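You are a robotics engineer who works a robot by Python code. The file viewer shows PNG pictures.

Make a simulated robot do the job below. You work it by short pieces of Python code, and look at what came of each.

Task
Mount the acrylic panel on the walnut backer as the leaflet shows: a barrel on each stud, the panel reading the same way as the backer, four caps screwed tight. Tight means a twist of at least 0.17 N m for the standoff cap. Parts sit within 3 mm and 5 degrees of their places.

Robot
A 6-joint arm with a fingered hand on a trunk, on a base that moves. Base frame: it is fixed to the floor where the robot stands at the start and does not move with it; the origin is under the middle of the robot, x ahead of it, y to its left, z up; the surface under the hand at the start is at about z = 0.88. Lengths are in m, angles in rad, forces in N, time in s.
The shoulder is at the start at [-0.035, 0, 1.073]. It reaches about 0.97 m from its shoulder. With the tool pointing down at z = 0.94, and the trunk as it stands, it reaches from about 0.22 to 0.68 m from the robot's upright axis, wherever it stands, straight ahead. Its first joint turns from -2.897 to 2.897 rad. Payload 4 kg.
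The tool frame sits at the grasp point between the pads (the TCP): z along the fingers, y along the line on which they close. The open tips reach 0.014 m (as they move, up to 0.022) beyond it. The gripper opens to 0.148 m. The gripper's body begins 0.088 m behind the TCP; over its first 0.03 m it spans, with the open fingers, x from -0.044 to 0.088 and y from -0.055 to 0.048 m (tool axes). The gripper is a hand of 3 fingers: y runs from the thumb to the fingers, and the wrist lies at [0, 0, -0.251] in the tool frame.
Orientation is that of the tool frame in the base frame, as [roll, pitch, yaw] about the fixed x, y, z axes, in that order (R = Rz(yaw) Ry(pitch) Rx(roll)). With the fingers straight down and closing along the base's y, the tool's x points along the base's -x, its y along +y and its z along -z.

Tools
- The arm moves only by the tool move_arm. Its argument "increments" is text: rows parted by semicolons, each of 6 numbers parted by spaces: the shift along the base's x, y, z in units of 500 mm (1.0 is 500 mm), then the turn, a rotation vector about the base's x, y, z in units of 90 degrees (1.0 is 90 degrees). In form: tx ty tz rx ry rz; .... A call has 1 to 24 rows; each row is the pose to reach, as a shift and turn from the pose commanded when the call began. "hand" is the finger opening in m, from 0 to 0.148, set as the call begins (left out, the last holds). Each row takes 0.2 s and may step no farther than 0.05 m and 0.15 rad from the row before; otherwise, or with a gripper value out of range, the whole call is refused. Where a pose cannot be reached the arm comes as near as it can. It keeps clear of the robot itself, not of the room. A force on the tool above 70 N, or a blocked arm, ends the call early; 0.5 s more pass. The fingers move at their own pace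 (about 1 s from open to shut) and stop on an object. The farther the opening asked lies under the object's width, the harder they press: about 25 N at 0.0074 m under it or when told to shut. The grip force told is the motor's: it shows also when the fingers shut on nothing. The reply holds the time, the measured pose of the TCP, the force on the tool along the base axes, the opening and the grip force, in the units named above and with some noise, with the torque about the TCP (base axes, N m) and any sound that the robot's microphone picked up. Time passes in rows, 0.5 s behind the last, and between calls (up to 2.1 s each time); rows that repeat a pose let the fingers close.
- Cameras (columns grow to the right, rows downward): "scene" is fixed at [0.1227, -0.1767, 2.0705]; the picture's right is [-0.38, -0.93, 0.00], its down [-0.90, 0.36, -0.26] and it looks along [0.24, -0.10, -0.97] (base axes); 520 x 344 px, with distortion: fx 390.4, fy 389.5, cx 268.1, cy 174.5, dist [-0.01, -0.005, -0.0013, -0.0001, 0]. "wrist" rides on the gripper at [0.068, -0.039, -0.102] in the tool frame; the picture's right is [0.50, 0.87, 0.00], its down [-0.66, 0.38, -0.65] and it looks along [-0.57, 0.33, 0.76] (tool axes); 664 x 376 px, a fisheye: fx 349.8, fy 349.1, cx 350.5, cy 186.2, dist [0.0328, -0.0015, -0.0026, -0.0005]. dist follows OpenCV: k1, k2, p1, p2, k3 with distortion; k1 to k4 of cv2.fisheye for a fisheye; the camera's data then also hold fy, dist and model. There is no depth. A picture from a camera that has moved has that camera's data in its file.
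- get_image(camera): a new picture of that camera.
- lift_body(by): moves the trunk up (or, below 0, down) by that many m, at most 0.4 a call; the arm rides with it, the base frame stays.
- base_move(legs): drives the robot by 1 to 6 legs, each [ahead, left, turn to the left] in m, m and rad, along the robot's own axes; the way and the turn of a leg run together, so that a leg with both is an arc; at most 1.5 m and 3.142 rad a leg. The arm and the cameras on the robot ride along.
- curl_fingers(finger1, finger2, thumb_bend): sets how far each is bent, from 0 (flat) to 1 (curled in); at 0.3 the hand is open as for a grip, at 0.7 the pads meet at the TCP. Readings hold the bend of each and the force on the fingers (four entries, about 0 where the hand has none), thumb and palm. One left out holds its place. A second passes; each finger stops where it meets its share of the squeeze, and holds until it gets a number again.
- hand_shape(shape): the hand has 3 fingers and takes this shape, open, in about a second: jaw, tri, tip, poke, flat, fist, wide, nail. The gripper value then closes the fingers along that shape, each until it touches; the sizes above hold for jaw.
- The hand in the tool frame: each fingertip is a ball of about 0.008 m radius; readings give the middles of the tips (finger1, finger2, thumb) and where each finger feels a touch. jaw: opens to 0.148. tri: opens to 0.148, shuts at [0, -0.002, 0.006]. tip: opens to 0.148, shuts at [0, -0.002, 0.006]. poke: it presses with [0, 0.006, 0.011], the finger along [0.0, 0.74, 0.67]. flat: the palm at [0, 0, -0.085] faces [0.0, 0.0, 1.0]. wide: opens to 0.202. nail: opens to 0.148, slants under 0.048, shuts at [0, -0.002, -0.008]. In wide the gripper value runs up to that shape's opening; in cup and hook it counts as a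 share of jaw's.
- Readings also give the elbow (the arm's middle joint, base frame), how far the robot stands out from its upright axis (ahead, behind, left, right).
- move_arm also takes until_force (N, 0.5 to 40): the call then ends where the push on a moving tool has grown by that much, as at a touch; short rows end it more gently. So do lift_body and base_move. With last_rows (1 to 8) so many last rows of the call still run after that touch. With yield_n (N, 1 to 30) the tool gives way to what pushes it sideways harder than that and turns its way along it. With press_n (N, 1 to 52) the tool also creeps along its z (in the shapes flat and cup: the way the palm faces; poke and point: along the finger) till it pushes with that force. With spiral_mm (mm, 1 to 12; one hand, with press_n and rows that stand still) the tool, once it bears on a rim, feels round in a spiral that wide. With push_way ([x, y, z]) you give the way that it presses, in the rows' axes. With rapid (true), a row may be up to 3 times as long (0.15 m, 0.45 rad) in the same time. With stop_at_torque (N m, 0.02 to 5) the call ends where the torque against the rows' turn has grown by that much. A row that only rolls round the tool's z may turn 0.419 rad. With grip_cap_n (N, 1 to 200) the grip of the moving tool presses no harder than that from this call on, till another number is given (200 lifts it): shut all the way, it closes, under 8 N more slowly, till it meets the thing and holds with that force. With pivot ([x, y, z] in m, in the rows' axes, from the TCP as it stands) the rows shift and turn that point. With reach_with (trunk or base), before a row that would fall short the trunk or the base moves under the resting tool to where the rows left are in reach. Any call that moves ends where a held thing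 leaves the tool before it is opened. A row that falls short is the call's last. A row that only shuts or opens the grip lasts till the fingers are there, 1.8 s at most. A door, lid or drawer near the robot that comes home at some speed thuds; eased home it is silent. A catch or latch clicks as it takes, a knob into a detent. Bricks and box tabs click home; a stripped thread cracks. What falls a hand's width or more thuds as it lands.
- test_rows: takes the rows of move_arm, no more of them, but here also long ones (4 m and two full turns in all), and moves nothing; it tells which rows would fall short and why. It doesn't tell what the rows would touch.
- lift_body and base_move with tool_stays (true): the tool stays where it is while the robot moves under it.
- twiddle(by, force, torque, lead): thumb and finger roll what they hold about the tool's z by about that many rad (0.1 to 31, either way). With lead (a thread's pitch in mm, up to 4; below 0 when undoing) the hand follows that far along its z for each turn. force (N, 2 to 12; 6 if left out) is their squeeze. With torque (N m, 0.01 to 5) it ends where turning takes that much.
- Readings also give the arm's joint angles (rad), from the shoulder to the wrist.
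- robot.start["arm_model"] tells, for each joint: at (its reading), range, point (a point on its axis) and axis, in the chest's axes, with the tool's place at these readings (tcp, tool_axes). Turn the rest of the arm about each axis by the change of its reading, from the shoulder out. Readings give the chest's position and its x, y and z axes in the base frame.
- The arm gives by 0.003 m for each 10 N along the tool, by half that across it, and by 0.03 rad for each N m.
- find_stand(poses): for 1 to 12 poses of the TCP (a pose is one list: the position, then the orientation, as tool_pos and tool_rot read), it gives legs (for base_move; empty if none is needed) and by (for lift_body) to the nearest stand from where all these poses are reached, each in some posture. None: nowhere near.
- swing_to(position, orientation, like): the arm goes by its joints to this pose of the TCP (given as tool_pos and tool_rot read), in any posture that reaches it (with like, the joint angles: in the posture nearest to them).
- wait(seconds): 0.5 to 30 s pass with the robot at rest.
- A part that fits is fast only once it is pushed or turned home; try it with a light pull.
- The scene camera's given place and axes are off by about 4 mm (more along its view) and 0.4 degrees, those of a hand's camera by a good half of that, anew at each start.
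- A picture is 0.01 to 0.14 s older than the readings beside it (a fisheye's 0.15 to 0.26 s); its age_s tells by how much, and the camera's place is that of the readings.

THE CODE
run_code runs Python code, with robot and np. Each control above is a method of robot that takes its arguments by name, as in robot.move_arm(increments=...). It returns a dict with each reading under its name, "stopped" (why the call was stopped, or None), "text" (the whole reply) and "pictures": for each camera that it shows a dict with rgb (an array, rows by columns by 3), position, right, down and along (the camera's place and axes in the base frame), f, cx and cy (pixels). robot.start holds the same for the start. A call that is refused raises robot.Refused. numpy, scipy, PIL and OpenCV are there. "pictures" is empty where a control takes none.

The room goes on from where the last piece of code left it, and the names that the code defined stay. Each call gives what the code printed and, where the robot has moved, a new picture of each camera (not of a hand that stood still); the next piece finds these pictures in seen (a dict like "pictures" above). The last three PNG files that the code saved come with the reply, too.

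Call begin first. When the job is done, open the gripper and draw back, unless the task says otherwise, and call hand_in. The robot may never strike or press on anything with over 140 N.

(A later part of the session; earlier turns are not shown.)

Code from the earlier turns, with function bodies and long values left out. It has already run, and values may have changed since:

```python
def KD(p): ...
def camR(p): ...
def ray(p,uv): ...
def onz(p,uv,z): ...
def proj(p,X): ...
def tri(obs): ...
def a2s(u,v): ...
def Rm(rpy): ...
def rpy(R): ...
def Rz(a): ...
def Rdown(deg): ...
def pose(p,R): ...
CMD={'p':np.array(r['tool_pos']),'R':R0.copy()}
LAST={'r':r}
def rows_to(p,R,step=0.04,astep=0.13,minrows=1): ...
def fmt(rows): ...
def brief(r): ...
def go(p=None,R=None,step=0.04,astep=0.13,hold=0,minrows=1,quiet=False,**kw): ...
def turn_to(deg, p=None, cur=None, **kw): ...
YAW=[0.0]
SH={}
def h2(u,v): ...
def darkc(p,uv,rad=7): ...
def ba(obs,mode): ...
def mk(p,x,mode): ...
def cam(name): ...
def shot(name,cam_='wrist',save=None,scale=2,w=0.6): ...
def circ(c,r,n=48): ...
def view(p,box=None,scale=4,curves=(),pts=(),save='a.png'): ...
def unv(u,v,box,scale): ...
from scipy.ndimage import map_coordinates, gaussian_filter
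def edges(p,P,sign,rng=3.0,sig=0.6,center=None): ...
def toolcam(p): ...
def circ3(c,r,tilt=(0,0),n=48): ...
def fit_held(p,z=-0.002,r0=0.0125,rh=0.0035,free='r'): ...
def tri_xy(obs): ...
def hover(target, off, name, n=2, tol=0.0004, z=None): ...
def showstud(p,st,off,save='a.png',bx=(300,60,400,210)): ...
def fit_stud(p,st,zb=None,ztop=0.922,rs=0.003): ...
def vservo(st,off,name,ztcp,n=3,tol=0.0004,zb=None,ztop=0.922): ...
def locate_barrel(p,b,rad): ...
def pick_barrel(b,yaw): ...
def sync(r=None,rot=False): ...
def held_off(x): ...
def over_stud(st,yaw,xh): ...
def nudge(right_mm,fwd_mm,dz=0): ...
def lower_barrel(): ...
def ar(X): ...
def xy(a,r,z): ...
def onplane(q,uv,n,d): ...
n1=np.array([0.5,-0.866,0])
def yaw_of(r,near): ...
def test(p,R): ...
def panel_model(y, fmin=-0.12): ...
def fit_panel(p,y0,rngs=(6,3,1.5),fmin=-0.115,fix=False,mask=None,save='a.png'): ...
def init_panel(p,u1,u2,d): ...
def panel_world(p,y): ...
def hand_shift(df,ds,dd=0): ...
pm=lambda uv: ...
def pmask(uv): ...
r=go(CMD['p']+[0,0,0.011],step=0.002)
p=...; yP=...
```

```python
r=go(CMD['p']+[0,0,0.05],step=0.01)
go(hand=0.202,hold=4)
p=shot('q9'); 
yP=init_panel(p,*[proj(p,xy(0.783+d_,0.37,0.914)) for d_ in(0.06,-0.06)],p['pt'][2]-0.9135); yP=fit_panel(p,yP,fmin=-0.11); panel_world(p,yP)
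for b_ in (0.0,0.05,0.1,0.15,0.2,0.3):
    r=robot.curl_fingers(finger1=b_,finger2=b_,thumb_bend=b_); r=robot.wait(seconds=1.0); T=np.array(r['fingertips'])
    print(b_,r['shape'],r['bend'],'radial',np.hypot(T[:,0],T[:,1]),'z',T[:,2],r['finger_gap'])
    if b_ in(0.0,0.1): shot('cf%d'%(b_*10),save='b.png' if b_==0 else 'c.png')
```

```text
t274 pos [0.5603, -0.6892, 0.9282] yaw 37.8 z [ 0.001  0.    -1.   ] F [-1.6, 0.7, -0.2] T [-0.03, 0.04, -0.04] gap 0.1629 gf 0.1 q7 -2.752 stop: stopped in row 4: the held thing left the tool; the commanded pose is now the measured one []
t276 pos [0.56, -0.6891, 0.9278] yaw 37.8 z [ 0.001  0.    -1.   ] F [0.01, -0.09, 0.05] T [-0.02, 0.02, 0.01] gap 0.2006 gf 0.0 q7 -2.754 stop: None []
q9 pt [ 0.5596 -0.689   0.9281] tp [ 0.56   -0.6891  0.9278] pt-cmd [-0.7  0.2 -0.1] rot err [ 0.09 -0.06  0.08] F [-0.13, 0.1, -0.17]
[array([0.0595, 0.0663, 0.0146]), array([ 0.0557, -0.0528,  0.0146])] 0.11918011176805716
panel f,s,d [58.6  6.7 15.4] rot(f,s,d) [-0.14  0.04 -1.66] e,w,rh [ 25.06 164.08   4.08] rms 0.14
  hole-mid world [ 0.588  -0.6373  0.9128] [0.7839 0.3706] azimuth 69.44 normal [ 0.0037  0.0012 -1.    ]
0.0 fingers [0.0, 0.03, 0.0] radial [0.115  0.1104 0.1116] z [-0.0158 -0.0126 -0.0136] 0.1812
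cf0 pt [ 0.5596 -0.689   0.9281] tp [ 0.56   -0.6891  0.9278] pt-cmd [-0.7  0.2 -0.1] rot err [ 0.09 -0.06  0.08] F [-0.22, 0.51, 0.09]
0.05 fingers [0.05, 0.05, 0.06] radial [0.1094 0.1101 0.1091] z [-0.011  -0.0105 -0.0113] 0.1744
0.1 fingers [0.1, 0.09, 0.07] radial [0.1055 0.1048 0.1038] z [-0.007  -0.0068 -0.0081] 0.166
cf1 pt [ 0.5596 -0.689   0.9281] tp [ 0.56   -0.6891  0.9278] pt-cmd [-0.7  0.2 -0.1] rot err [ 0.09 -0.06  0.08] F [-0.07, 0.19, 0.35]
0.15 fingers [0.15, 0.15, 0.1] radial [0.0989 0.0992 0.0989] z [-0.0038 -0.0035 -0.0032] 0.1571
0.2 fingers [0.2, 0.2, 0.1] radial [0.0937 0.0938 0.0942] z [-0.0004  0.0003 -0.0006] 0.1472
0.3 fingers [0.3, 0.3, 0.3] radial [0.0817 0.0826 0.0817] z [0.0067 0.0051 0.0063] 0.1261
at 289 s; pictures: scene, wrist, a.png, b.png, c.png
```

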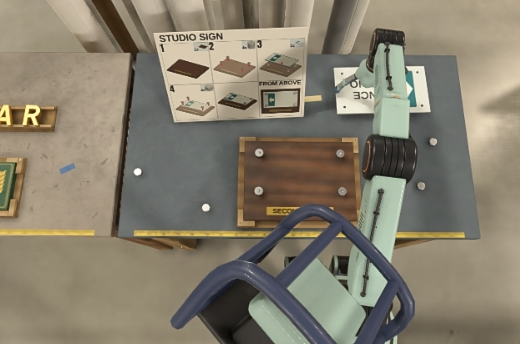

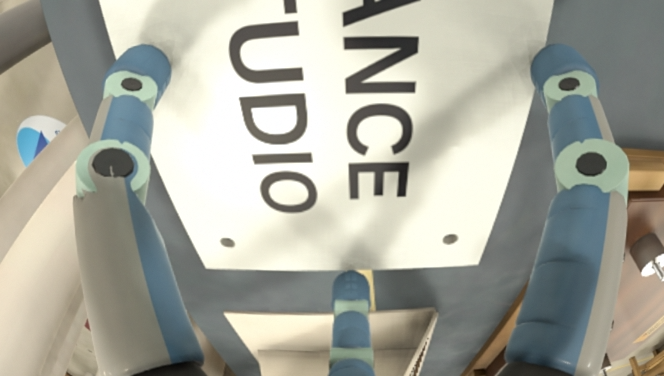

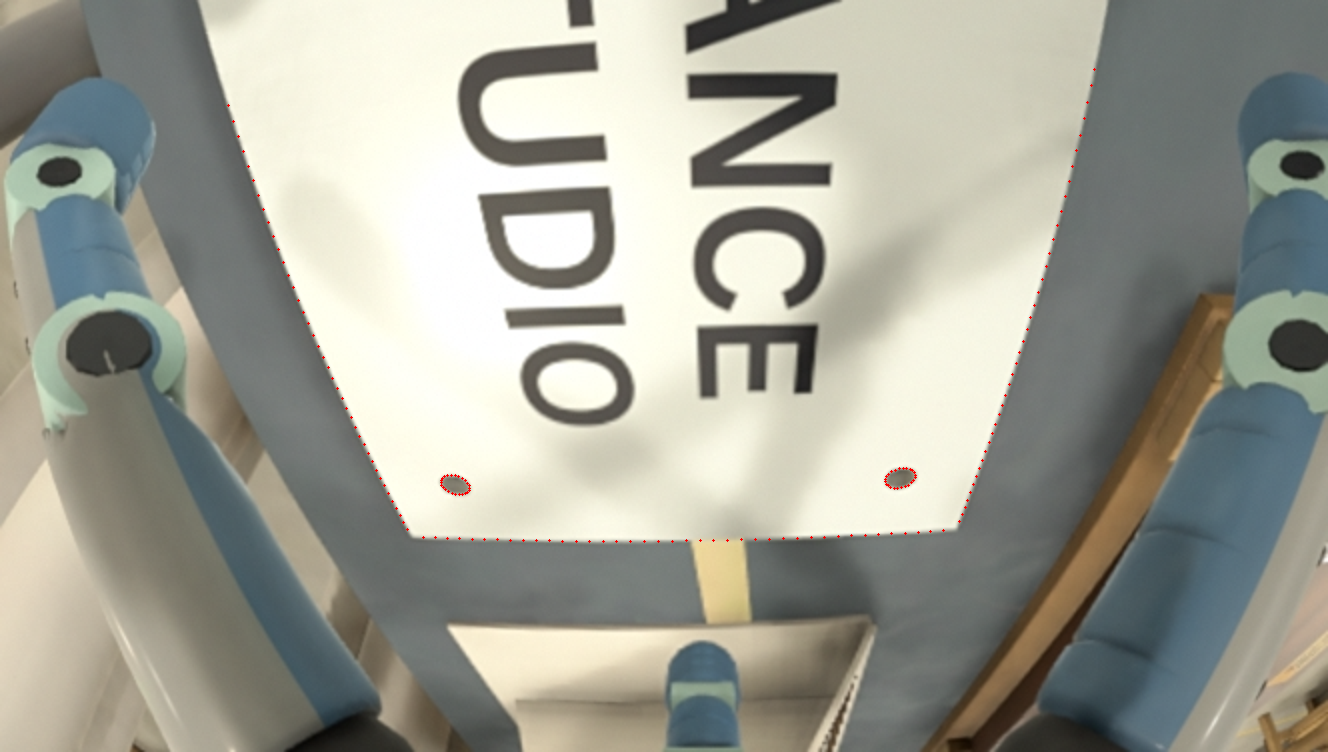

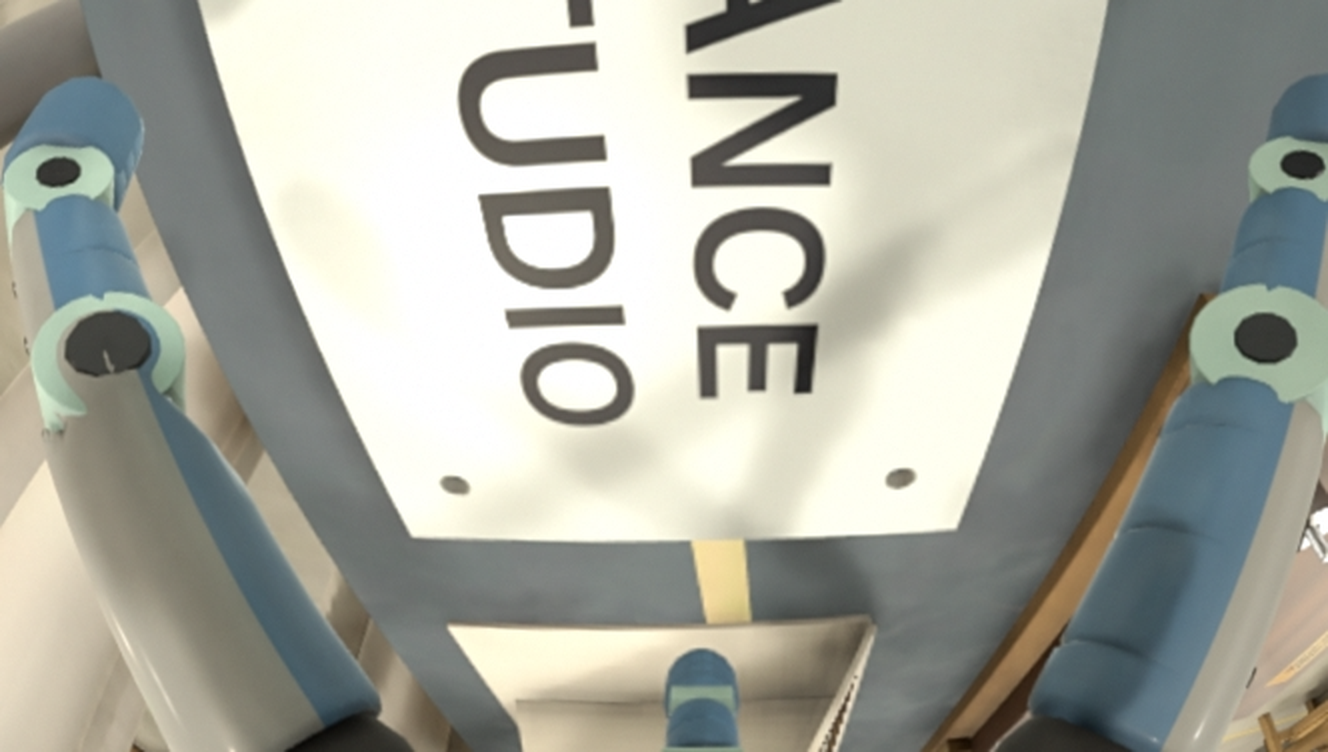

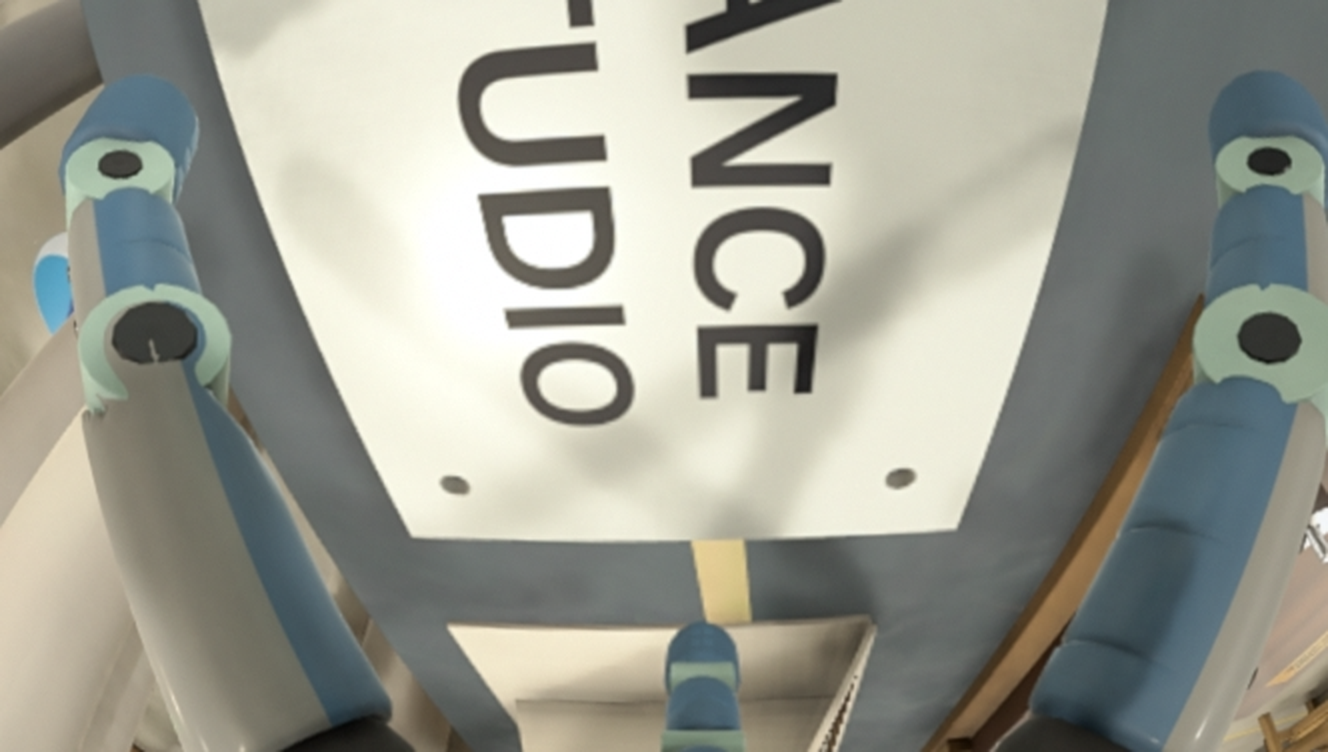

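```python
go(CMD['p']+[0,0,0.012],quiet=True)
robot.hand_shape(shape='wide'); go(hand=0.202,hold=4)
def align_panel(yP,f0,dd,**kw):
    dp=hand_shift(yP[0]-f0,yP[1],dd); YAW[0]-=np.degrees(yP[5])
    return go(CMD['p']+dp,Rz(-yP[5])@CMD['R'],**kw)
p=shot('q9'); yP=fit_panel(p,np.r_[yP[:2],yP[2]+0.012,yP[3:]],rngs=(8,4,2,1.5),fmin=-0.08,save=None); panel_world(p,yP)
align_panel(yP,0.071,yP[2]-0.002,step=0.01)
p=shot('q5'); yP=fit_panel(p,np.r_[0.071,0,0.002,0,0,0,yP[6:]],rngs=(8,4,2,1.5),fmin=-0.09,mask=pmask,save=None); panel_world(p,yP)
align_panel(yP,0.071,yP[2]+0.0155,step=0.002,until_force=3)
p=shot('q6'); yP=fit_panel(p,np.r_[0.071,0,-0.0155,0,0,0,yP[6:]],rngs=(8,4,2,1.5),fmin=-0.09,mask=pmask); panel_world(p,yP); print(p['rd']['finger forces'],p['rd']['fingertips'])
```

```text
t292 pos [0.5591, -0.6898, 0.9412] yaw 37.8 z [ 0.001  0.    -1.   ] F [0.16, 0.05, -0.01] T [0.0, -0.01, 0.02] gap 0.2017 gf 0.0 q7 -2.754 stop: None []
q9 pt [ 0.5589 -0.6902  0.9402] tp [ 0.5591 -0.6898  0.9412] pt-cmd [-1.4 -1.   0. ] rot err [ 0.06 -0.06  0.07] F [0.0, 0.18, 0.11]
panel f,s,d [58.8  6.9 27. ] rot(f,s,d) [-0.17  0.05 -1.67] e,w,rh [ 24.95 163.86   4.06] rms 0.15
  hole-mid world [ 0.5876 -0.6383  0.9133] [0.7839 0.3717] azimuth 69.44 normal [ 0.0042  0.0008 -1.    ]
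t294 pos [0.5606, -0.7033, 0.9151] yaw 39.5 z [-0.     0.002 -1.   ] F [-0.2, -0.3, 0.3] T [-0.04, 0.01, 0.03] gap 0.2017 gf 0.1 q7 -2.8 stop: None []
q5 pt [ 0.5603 -0.7037  0.9154] tp [ 0.5606 -0.7029  0.9153] pt-cmd [-1.7 -0.6  0.2] rot err [ 0.05 -0.08 -0.01] F [0.45, -0.03, 0.15]
panel f,s,d [71.2  2.6  2.4] rot(f,s,d) [-0.16 -0.   -0.12] e,w,rh [ 24.9  164.11   4.03] rms 0.12
  hole-mid world [ 0.5879 -0.638   0.9132] [0.784  0.3713] azimuth 69.47 normal [ 0.004  -0.0001 -1.    ]
t297 pos [0.5637, -0.7032, 0.8973] yaw 39.3 z [ 0.003  0.002 -1.   ] F [-1.2, -0.1, 0.1] T [-0.01, 0.0, 0.0] gap 0.2017 gf 0.1 q7 -2.796 stop: None []
q6 pt [ 0.5636 -0.7031  0.8975] tp [ 0.5637 -0.7032  0.8975] pt-cmd [-1.   0.7  0.2] rot err [ 0.06 -0.16 -0.15] F [-0.02, -0.1, -0.27]
panel f,s,d [ 70.2  -1.  -16.3] rot(f,s,d) [-0.19  0.01 -0.09] e,w,rh [ 25.22 163.8    4.01] rms 0.12
  hole-mid world [ 0.5874 -0.6371  0.9139] [0.7833 0.3707] azimuth 69.43 normal [ 0.0059 -0.     -1.    ]
[0.0, 0.0, 0.0, 0.1, 0.1, 0.0] [[0.0959, 0.055, -0.0118], [-0.0958, 0.055, -0.0119], [0.0006, -0.1091, -0.0125]]
at 297 s; pictures: scene, wrist, a.png
```

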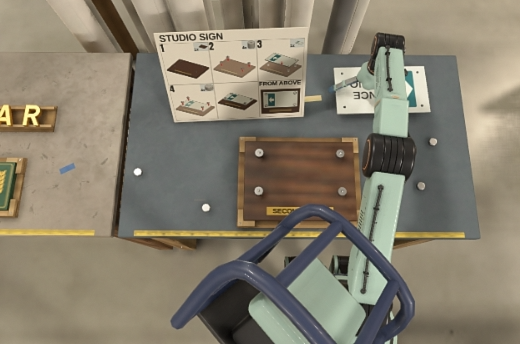

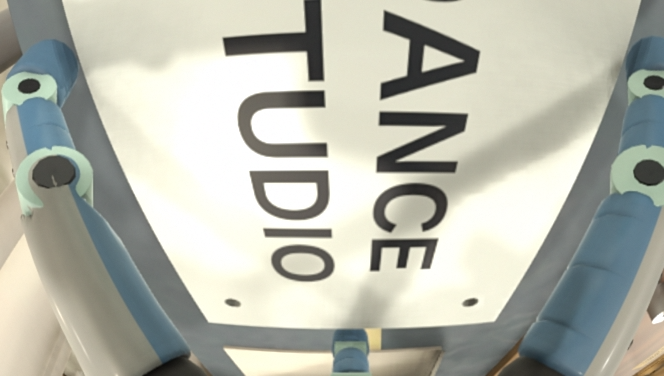

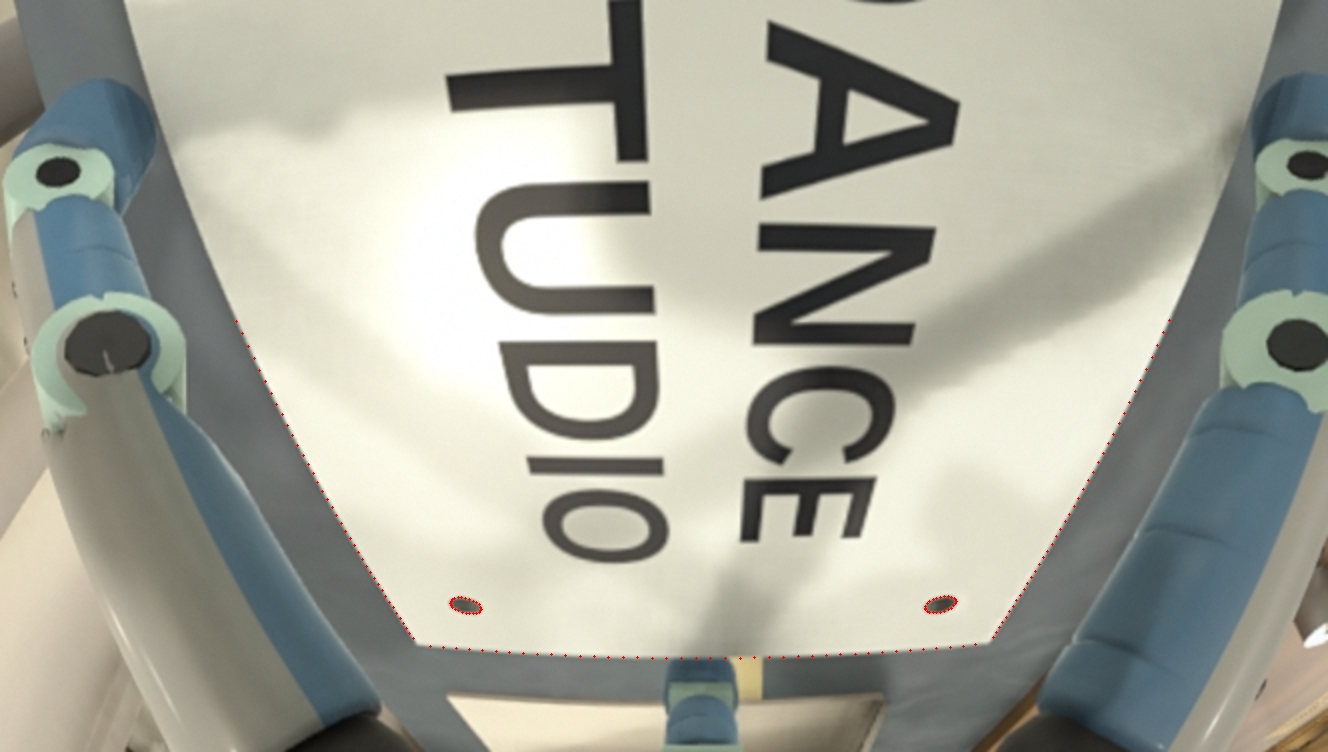

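```python
def fing(r): print(' bend',r['bend'],'ff',r['finger forces'],'F',r.get('mean force',r['wrist_force']),'tips',r['fingertips'],'touch',r.get('touch'),r['stopped'])
for b_ in (0.10,0.13,0.16):
    r=robot.curl_fingers(finger1=b_,finger2=0.05,thumb_bend=b_); r=robot.wait(seconds=0.7); fing(r)
p=shot('q7'); yP=fit_panel(p,yP,fmin=-0.08,mask=pmask); panel_world(p,yP);
```

```text
bend [0.08, 0.05, 0.08] ff [4.7, 0.0, 0.0, 0.1, 3.9, 0.0] F [-0.85, -1.11, 3.51] tips [[0.0914, 0.0522, -0.0083], [-0.0958, 0.0546, -0.0107], [0.0002, -0.1041, -0.0081]] touch [[0.0853, 0.0455, -0.0133], None, [0.0033, -0.0976, -0.0138]] None
 bend [0.07, 0.05, 0.07] ff [2.0, 0.1, 0.0, 0.0, 3.7, 0.0] F [1.12, -1.13, 2.95] tips [[0.0919, 0.0542, -0.0092], [-0.0958, 0.0546, -0.0107], [-0.0004, -0.1034, -0.0066]] touch [[0.0844, 0.0468, -0.0128], None, [0.0024, -0.0946, -0.0134]] None
 bend [0.08, 0.05, 0.05] ff [5.4, 0.1, 0.0, 0.0, 7.6, 0.0] F [0.87, -1.91, 4.62] tips [[0.0923, 0.0553, -0.0077], [-0.0958, 0.0546, -0.0107], [0.0005, -0.1008, -0.0054]] touch [[0.0856, 0.0479, -0.0129], None, [0.003, -0.0939, -0.0122]] None
q7 pt [ 0.5643 -0.7044  0.8989] tp [ 0.5642 -0.7042  0.8986] pt-cmd [-0.2 -0.6  1.6] rot err [-0.29 -0.18 -0.06] F [0.99, -2.34, 4.18]
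panel f,s,d [ 71.4  -2.8 -14.5] rot(f,s,d) [ 0.1   0.36 -0.14] e,w,rh [ 24.86 163.96   4.04] rms 0.09
  hole-mid world [ 0.5868 -0.6366  0.9131] [0.7825 0.3704] azimuth 69.57 normal [ 0.0038  0.0014 -1.    ]
at 303 s; pictures: scene, wrist, a.png
```

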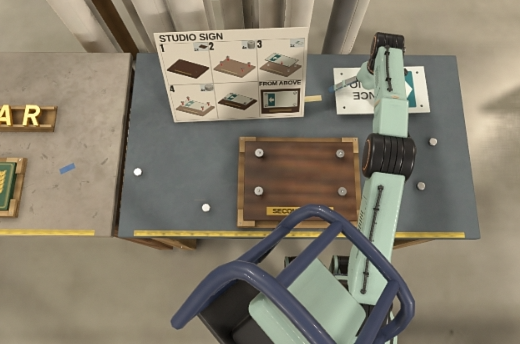

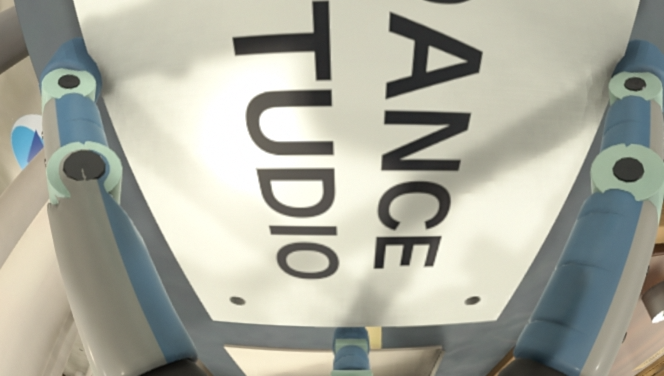

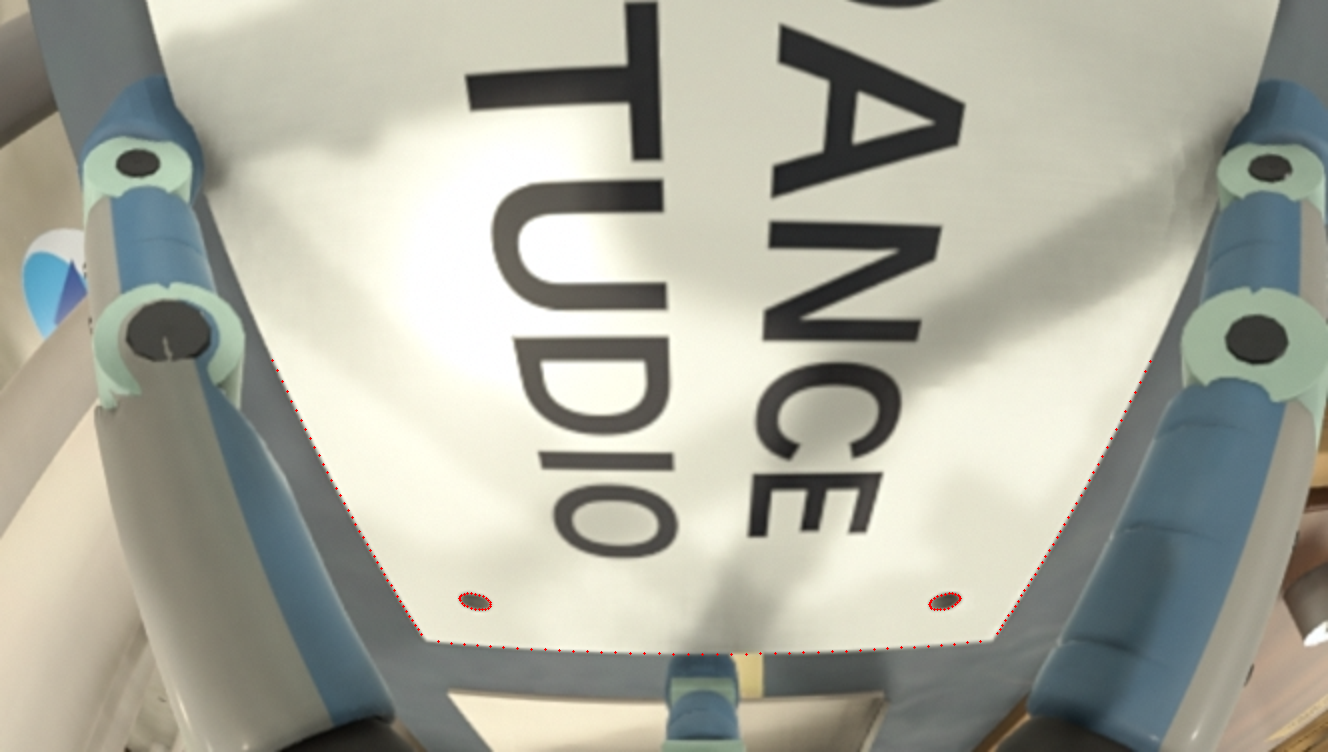

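```python
robot.curl_fingers(finger1=0.04,finger2=0.04,thumb_bend=0.04)
robot.hand_shape(shape='wide'); go(hand=0.202,hold=4)
p=shot('q6'); yP=fit_panel(p,yP,rngs=(8,4,2,1.5),fmin=-0.09,mask=pmask,save=None)
align_panel(yP,0.067,yP[2]+0.016,step=0.002,until_force=3)
p=shot('q6'); yP=fit_panel(p,yP,rngs=(8,4,2,1.5),fmin=-0.09,mask=pmask,save=None)
for g in (0.19,0.185,0.18):
    r=go(hand=g,hold=6,quiet=True); r=robot.wait(seconds=1.0); print(g,r['finger_gap'],r['gripper_force']); fing(r)
p=shot('q7'); yP=fit_panel(p,yP,fmin=-0.08,mask=pmask); panel_world(p,yP);
```

```text
t306 pos [0.5638, -0.7034, 0.8986] yaw 39.3 z [ 0.001  0.002 -1.   ] F [-0.11, -0.36, 0.0] T [-0.03, -0.01, -0.06] gap 0.2019 gf 0.0 q7 -2.794 stop: stopped in row 1: the held thing left the tool; the commanded pose is now the measured one []
q6 pt [ 0.564  -0.7034  0.8972] tp [ 0.5638 -0.7034  0.8987] pt-cmd [ 0.2 -0.  -1.4] rot err [ 0.04 -0.09 -0.13] F [-0.18, 0.39, 0.08]
panel f,s,d [ 71.1  -6.  -16.1] rot(f,s,d) [-0.12  0.01 -0.58] e,w,rh [ 25.   163.77   4.07] rms 0.12
t308 pos [0.5597, -0.6964, 0.8985] yaw 39.9 z [-0.     0.002 -1.   ] F [-0.7, -0.3, 0.1] T [0.0, 0.01, 0.0] gap 0.2019 gf 0.0 q7 -2.801 stop: None []
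q6 pt [ 0.5599 -0.6968  0.8978] tp [ 0.5595 -0.6964  0.8982] pt-cmd [ 0.2  0.7 -0.9] rot err [ 0.11 -0.05 -0.25] F [-0.23, -0.12, -0.19]
panel f,s,d [ 67.5   0.8 -16.1] rot(f,s,d) [-0.17  0.03 -0.03] e,w,rh [ 25.28 163.8   -4.05] rms 0.10
0.19 0.1937 11.5
 bend [0.11, 0.12, 0.04] ff [5.7, 5.4, 0.0, 0.1, 7.6, 0.1] F [1.57, 0.28, 3.88] tips [[0.0895, 0.051, -0.0067], [-0.0879, 0.0509, -0.0072], [0.0002, -0.1033, -0.0087]] touch [[0.084, 0.0445, -0.0124], [-0.081, 0.0474, -0.0122], [0.0024, -0.0964, -0.0132]] None
0.185 0.1918 15.2
 bend [0.12, 0.14, 0.05] ff [10.7, 8.9, 0.0, 0.1, 12.5, 0.0] F [1.75, 1.14, 4.58] tips [[0.0886, 0.0503, -0.0068], [-0.0869, 0.0512, -0.0059], [0.0003, -0.1014, -0.0083]] touch [[0.0842, 0.0457, -0.0128], [-0.0815, 0.0471, -0.0122], [0.0031, -0.097, -0.0113]] None
0.18 0.1923 15.0
 bend [0.12, 0.13, 0.05] ff [12.2, 7.9, 0.1, 0.0, 14.0, 0.0] F [1.09, 1.13, 4.68] tips [[0.0893, 0.0517, -0.0062], [-0.0877, 0.0498, -0.0052], [-0.0001, -0.102, -0.009]] touch [[0.0845, 0.0448, -0.0116], [-0.0805, 0.0467, -0.0117], [0.0024, -0.0975, -0.0123]] None
q7 pt [ 0.5597 -0.6968  0.8995] tp [ 0.5597 -0.6967  0.9001] pt-cmd [0.  0.7 0.8] rot err [ 0.15  0.11 -0.22] F [1.23, 1.12, 4.69]
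panel f,s,d [ 66.3   0.2 -14. ] rot(f,s,d) [-0.35  0.01 -0.02] e,w,rh [ 24.98 163.76  -4.05] rms 0.10
  hole-mid world [ 0.5828 -0.6347  0.9136] [0.7781 0.3702] azimuth 69.87 normal [ 0.004   0.0007 -1.    ]
at 317 s; pictures: scene, wrist, a.png
```

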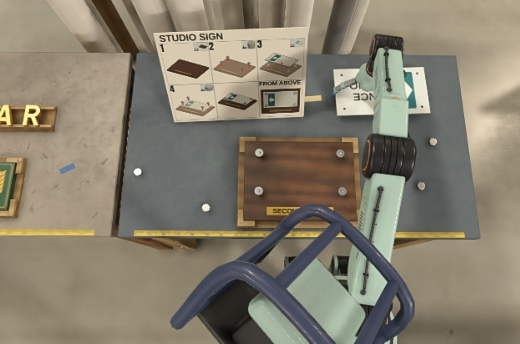

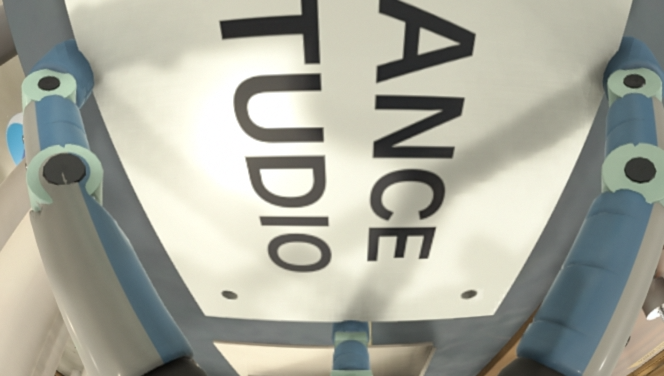

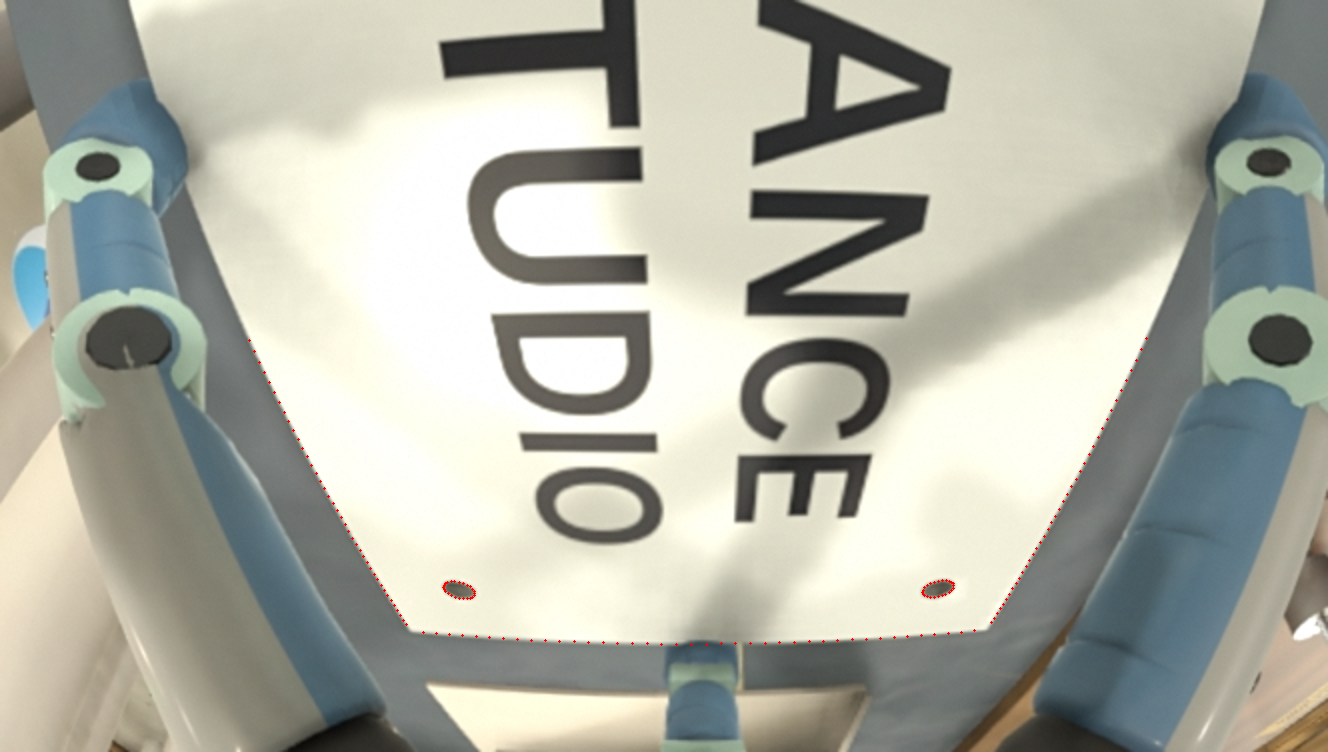

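```python
yP[8]=0.004
d0=yP[2]
for i in range(5):
    r=go(CMD['p']+[0,0,0.002],step=0.001,quiet=True)
    if r['stopped']: print(r['stopped']); break
    p=shot('q8'); yP=fit_panel(p,yP,fmin=-0.08,mask=pmask,fix=True); fing(p['rd'])
    if yP[2]-d0>0.003: print('slipping'); break
```

```text
q8 pt [ 0.5604 -0.6971  0.8999] tp [ 0.5608 -0.6972  0.9006] pt-cmd [ 0.7  0.4 -0.8] rot err [ 0.13  0.12 -0.31] F [-0.16, 1.62, 2.78]
panel f,s,d [ 66.2   0.1 -13.7] rot(f,s,d) [-0.28  0.01 -0.11] e,w,rh [ 24.99 163.76   3.99] rms 0.11
 bend [0.12, 0.13, 0.05] ff [12.9, 6.8, 0.0, 0.0, 13.6, 0.0] F [-0.16, 1.62, 2.78] tips [[0.089, 0.051, -0.0068], [-0.0883, 0.0509, -0.0058], [0.0006, -0.1012, -0.0076]] touch [[0.0848, 0.045, -0.0118], [-0.0806, 0.0473, -0.0118], [0.0029, -0.0962, -0.0121]] None
q8 pt [ 0.5601 -0.6962  0.901 ] tp [ 0.56   -0.6961  0.9012] pt-cmd [ 0.4  1.3 -1.8] rot err [ 0.18  0.09 -0.26] F [0.2, -0.22, -1.88]
panel f,s,d [ 65.9  -0.3 -12.6] rot(f,s,d) [-0.39 -0.05 -0.1 ] e,w,rh [ 24.99 163.76   4.04] rms 0.11
 bend [0.12, 0.14, 0.05] ff [12.9, 6.0, 0.0, 0.0, 15.3, 0.1] F [0.2, -0.22, -1.88] tips [[0.0887, 0.051, -0.0065], [-0.0871, 0.0509, -0.0058], [0.0006, -0.1012, -0.0076]] touch [[0.0844, 0.0444, -0.0108], [-0.0802, 0.0458, -0.0106], [0.0023, -0.0973, -0.0113]] None
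q8 pt [ 0.5593 -0.697   0.9033] tp [ 0.5593 -0.6969  0.9035] pt-cmd [-0.3  0.5 -1.4] rot err [ 0.18  0.19 -0.2 ] F [-0.22, -0.26, -2.12]
panel f,s,d [ 65.9  -0.7 -11.8] rot(f,s,d) [-1.13  0.18 -0.15] e,w,rh [ 24.99 163.76   4.09] rms 0.13
 bend [0.12, 0.14, 0.06] ff [11.9, 5.5, 0.1, 0.1, 14.1, 0.0] F [-0.22, -0.26, -2.12] tips [[0.0887, 0.051, -0.0065], [-0.0866, 0.0502, -0.005], [0.0004, -0.1017, -0.009]] touch [[0.0837, 0.0462, -0.0081], [-0.0801, 0.046, -0.0095], [0.0019, -0.0957, -0.0108]] None
q8 pt [ 0.5597 -0.6973  0.9048] tp [ 0.5591 -0.6979  0.9058] pt-cmd [ 0.1  0.2 -1.9] rot err [ 0.18  0.18 -0.23] F [-0.44, 0.1, -1.81]
panel f,s,d [ 66.1  -1.6 -10.3] rot(f,s,d) [-1.55 -0.07 -0.32] e,w,rh [ 24.99 163.76   4.04] rms 0.12
 bend [0.13, 0.14, 0.06] ff [12.0, 4.5, 0.0, 0.0, 14.1, 0.1] F [-0.44, 0.1, -1.81] tips [[0.0886, 0.0509, -0.0068], [-0.0867, 0.0503, -0.0059], [0.0004, -0.1017, -0.009]] touch [[0.0851, 0.0461, -0.007], [-0.0807, 0.0467, -0.0082], [0.0028, -0.0963, -0.011]] None
slipping
at 323 s; pictures: scene, wrist, a.png
```

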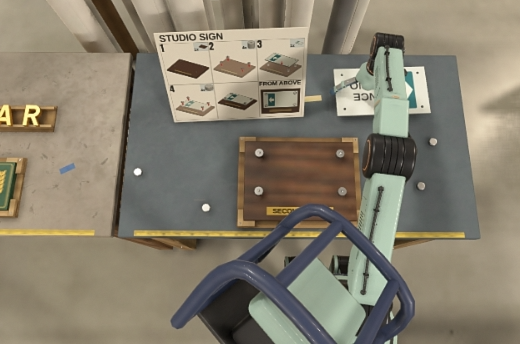

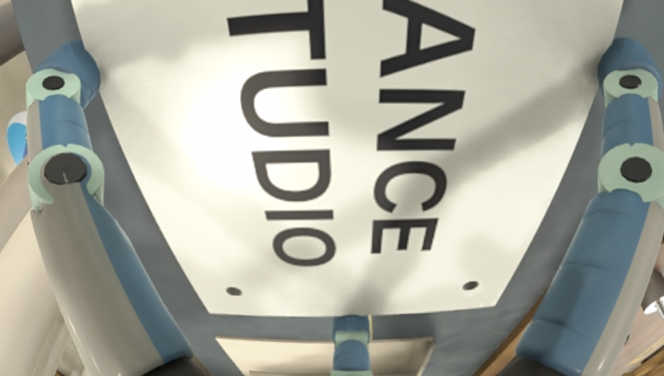

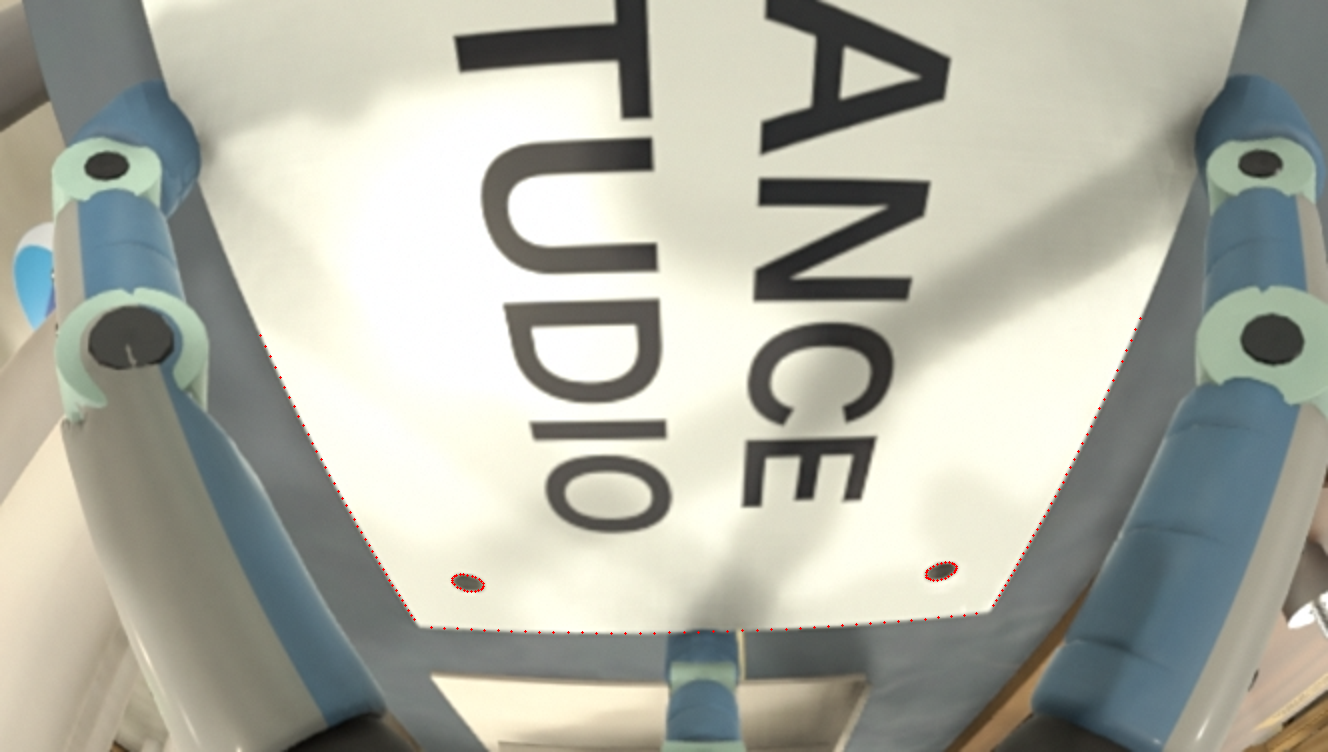

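```python
r=robot.wait(seconds=3); fing(r); p=shot('q8b'); yP=fit_panel(p,yP,fmin=-0.08,mask=pmask,fix=True,save=None)
r=go(CMD['p']-[0,0,0.004],step=0.001,until_force=3)
def openwide():
    for i in range(2):
        r=go(hand=0.202,hold=4)
        if not r['stopped']: break
openwide()
p=shot('q9'); yP=fit_panel(p,yP,rngs=(8,4,2,1.5),fmin=-0.09,mask=pmask,save=None); panel_world(p,yP)
def capc(p,uv,rad):
    g=p['rgb'].astype(float).mean(2); yy,xx=np.mgrid[0:g.shape[0],0:g.shape[1]]; u,v=uv
    for i in range(3):
        w=(np.hypot(xx-u,yy-v)<rad)*(g<75); u,v=xx[w].mean(),yy[w].mean()
    return np.array([u,v])
for k,(tj,tm,fj,fm) in {'q9':((30,86),(55,172),(652,83),(650,172)),'cf1':((60,81),(77,167),(634,80),(634,169)),'q7':((49,83),(64,170),(634,81),(640,170)),'q8':((53,83),(66,170),(630,81),(636,170)),'r4':((131,84),(113,162),(570,84),(592,164))}.items():
    q=toolcam(SH[k]); T=np.array(SH[k]['rd']['fingertips'])
    for d in (0.0085,):
        J=onplane(q,capc(q,tj,13),np.array([1,0,0]),d); M=onplane(q,capc(q,tm,25),np.array([1,0,0]),d+0.001)
        a1=np.array([-J[1],J[2]]); t=np.array([-T[2,1],T[2,2]]); v=t-a1
        J2=onplane(q,capc(q,fj,13),n1,d); a2=np.array([J2@[0.866,0.5,0],J2[2]]); t2=np.array([T[0]@[0.866,0.5,0],T[0,2]]); v2=t2-a2
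        print(k,'thumb mid',-M[1].round(4),M[2].round(4),'joint',a1,'len %.1f tilt %.1f'%(np.linalg.norm(v)*1e3,np.degrees(np.arctan2(*v))),'| f1',a2,'len %.1f tilt %.1f'%(np.linalg.norm(v2)*1e3,np.degrees(np.arctan2(*v2))))
```

```text
bend [0.13, 0.14, 0.07] ff [13.4, 4.6, 0.1, 0.1, 15.0, 0.0] F [0.17, -0.07, -2.07] tips [[0.0886, 0.0509, -0.0068], [-0.0867, 0.0503, -0.0059], [-0.0005, -0.1003, -0.0073]] touch [[0.0851, 0.0467, -0.0063], [-0.0801, 0.0471, -0.0084], [0.0021, -0.0957, -0.0101]] None
q8b pt [ 0.5596 -0.6972  0.9048] tp [ 0.559  -0.6978  0.9058] pt-cmd [-0.   0.3 -1.9] rot err [ 0.15  0.16 -0.27] F [0.47, 0.09, -2.02]
panel f,s,d [ 66.2  -1.8 -10.3] rot(f,s,d) [-1.42 -0.02 -0.39] e,w,rh [ 24.99 163.76   4.12] rms 0.12
t328 pos [0.5586, -0.6959, 0.9029] yaw 40.0 z [-0.013  0.007 -1.   ] F [0.5, 0.6, 1.1] T [0.11, 0.26, 0.03] gap 0.19 gf 15.0 q7 -2.798 stop: stopped in row 5: the force on the tool changed by as much as was asked; the commanded pose now lies on the row's line, as far along as the tool got []
t330 pos [0.5596, -0.6967, 0.9039] yaw 40.0 z [ 0. -0. -1.] F [0.08, -0.06, 0.09] T [0.0, 0.01, -0.03] gap 0.2018 gf 0.1 q7 -2.8 stop: None []
q9 pt [ 0.5595 -0.6966  0.9034] tp [ 0.5596 -0.6967  0.9039] pt-cmd [ 0.9 -0.7  0.5] rot err [-0.38 -0.8   0.02] F [-0.4, -0.06, -0.21]
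panel f,s,d [ 66.   -2.4 -10.7] rot(f,s,d) [-0.21  0.1  -0.32] e,w,rh [ 25.05 163.97   4.06] rms 0.11
  hole-mid world [ 0.5798 -0.6337  0.9141] [0.7749 0.3704] azimuth 70.31 normal [ 0.0046  0.0003 -1.    ]
q9 thumb mid 0.0771 -0.0572 joint [ 0.1033 -0.0349] len 22.5 tilt 12.0 | f1 [ 0.1004 -0.0307] len 21.1 tilt 26.2
cf1 thumb mid 0.0735 -0.0533 joint [ 0.0973 -0.0286] len 21.5 tilt 17.7 | f1 [ 0.0967 -0.0265] len 21.4 tilt 24.3
q7 thumb mid 0.0757 -0.0555 joint [ 0.0996 -0.0309] len 22.0 tilt 6.3 | f1 [ 0.0965 -0.0267] len 21.6 tilt 18.2
q8 thumb mid 0.0755 -0.0553 joint [ 0.0987 -0.03  ] len 21.2 tilt 8.2 | f1 [ 0.0953 -0.0262] len 20.6 tilt 19.7
r4 thumb mid 0.067 -0.0478 joint [ 0.0796 -0.0159] len 21.0 tilt 6.1 | f1 [ 0.0803 -0.0156] len 21.7 tilt 6.5
at 331 s; pictures: scene, wrist
```

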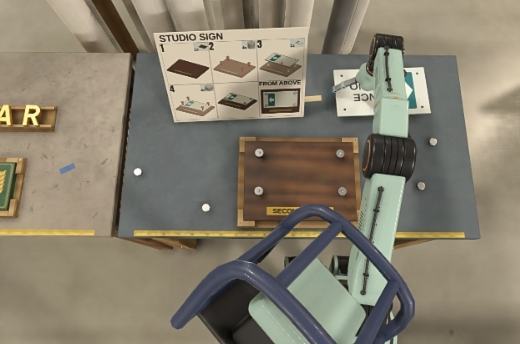

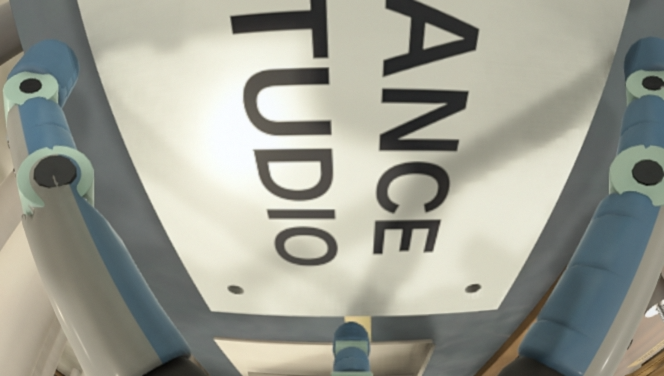

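```python
sync(LAST['r'],True)
def tilts(name):
    q=toolcam(SH[name]); T=np.array(SH[name]['rd']['fingertips']); d=0.0085; g=q['rgb'].astype(float).mean(2); out=[]
    for n,u,t in [(np.array([1.,0,0]),np.array([0,-1.,0]),T[2]),(n1,np.array([0.866,0.5,0]),T[0])]:
        best=None
        for a in np.radians(np.arange(-25,35,1.)):
            J=u*(t@u-0.0215*np.sin(a))+[0,0,t[2]-0.0215*np.cos(a)]+n*d; uv=proj(q,J)
            yy,xx=np.mgrid[-5:6,-6:7]; sc=map_coordinates(g,[uv[1]+yy,uv[0]+xx],order=1,mode='nearest').mean()
            if best is None or sc<best[0]: best=(sc,uv)
        J=onplane(q,capc(q,best[1],12),n,d); v=np.array([(t-J)@u,t[2]-J[2]]); out.append('joint (%.1f,%.1f) len %.1f tilt %.1f'%(J@u*1e3,J[2]*1e3,np.linalg.norm(v)*1e3,np.degrees(np.arctan2(*v))))
    print('  thumb',out[0],'| f1',out[1])
tilts('q7')
turn_to(YAW[0],quiet=True)
p=shot('q6'); yP=fit_panel(p,yP,rngs=(8,4,2,1.5),fmin=-0.09,mask=pmask,save=None)
yy_=yP.copy(); yy_[1]-=0.0005
align_panel(yy_,0.066,yP[2]+0.023,step=0.002,until_force=3)
p=shot('q6'); yP=fit_panel(p,np.r_[0.066,0,-0.023,0,0,0,yP[6:]],rngs=(8,4,2,1.5),fmin=-0.08,mask=pmask,save=None); fing(p['rd']); tilts('q6')
for g,cap in ((0.18,15),(0.175,25)):
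    r=go(hand=g,grip_cap_n=cap,hold=6,quiet=True); p=shot('q7',w=1.5); print(g,p['rd']['finger_gap'],p['rd']['gripper_force']); fing(p['rd']); tilts('q7')
    yP=fit_panel(p,yP,fmin=-0.07,mask=pmask)
```

```text
thumb joint (99.6,-30.9) len 22.0 tilt 6.3 | f1 joint (96.5,-26.7) len 21.6 tilt 18.2
q6 pt [ 0.5595 -0.6966  0.9034] tp [ 0.5596 -0.6967  0.9039] pt-cmd [-0.1  0.1 -0.5] rot err [-0.01 -0.03 -0.08] F [-0.34, -0.2, 0.31]
panel f,s,d [ 66.1  -2.4 -10.7] rot(f,s,d) [-0.21  0.1  -0.32] e,w,rh [ 25.05 164.03   4.06] rms 0.11
t333 pos [0.557, -0.6954, 0.8914] yaw 40.0 z [ 0.001  0.    -1.   ] F [0.9, -0.4, -0.7] T [-0.03, -0.02, -0.02] gap 0.2018 gf 0.1 q7 -2.801 stop: None []
q6 pt [ 0.5568 -0.6951  0.8907] tp [ 0.5569 -0.6953  0.8913] pt-cmd [-0.1  0.5 -0.9] rot err [-0.04 -0.02 -0.44] F [0.25, 0.28, -0.18]
panel f,s,d [ 65.6   1.1 -22.8] rot(f,s,d) [-0.09  0.12 -0.35] e,w,rh [ 24.99 163.76   4.04] rms 0.12
 bend [0.04, 0.05, 0.0] ff [0.1, 0.0, 0.0, 0.0, 0.2, 0.0] F [0.25, 0.28, -0.18] tips [[0.0948, 0.0552, -0.0118], [-0.0951, 0.0552, -0.0119], [0.0004, -0.108, -0.0129]] touch None None
  thumb joint (103.5,-35.1) len 22.6 tilt 11.4 | f1 joint (100.4,-30.7) len 21.0 tilt 26.2
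q7 pt [ 0.5565 -0.6952  0.8934] tp [ 0.5562 -0.6948  0.8934] pt-cmd [-0.4  0.4  1.8] rot err [-0.12  0.04 -0.45] F [1.3, 1.26, 4.7]
0.18 0.1934 14.6
 bend [0.11, 0.13, 0.03] ff [14.4, 8.8, 0.0, 0.0, 16.7, 0.0] F [1.3, 1.26, 4.7] tips [[0.0906, 0.0518, -0.0078], [-0.0879, 0.0509, -0.0068], [0.0003, -0.1045, -0.0102]] touch [[0.0829, 0.0445, -0.0185], [-0.079, 0.0467, -0.0192], [0.002, -0.0978, -0.0186]] None
  thumb joint (100.9,-32.3) len 22.4 tilt 9.3 | f1 joint (97.2,-28.3) len 21.7 tilt 19.3
panel f,s,d [ 64.7   0.3 -20.5] rot(f,s,d) [-0.21  0.13 -0.31] e,w,rh [ 25.14 163.94   4.09] rms 0.12
q7 pt [ 0.5561 -0.6947  0.8946] tp [ 0.5554 -0.6949  0.8951] pt-cmd [-0.8  1.   3. ] rot err [-0.3   0.15 -0.26] F [1.15, 1.6, 6.55]
0.175 0.1872 25.3
 bend [0.12, 0.15, 0.01] ff [27.6, 10.3, 0.0, 0.1, 29.6, 0.1] F [1.15, 1.6, 6.55] tips [[0.0879, 0.0522, -0.0067], [-0.0858, 0.0501, -0.0057], [0.0003, -0.103, -0.0089]] touch [[0.0825, 0.0467, -0.0165], [-0.0785, 0.0448, -0.0176], [0.002, -0.0974, -0.0171]] None
  thumb joint (99.8,-31.3) len 22.7 tilt 8.1 | f1 joint (97.0,-28.6) len 22.5 tilt 13.5
panel f,s,d [ 63.3  -0.1 -19.6] rot(f,s,d) [-0.23  0.39 -0.21] e,w,rh [ 25.1  163.87   4.05] rms 0.11
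at 341 s; pictures: scene, wrist, a.png
```

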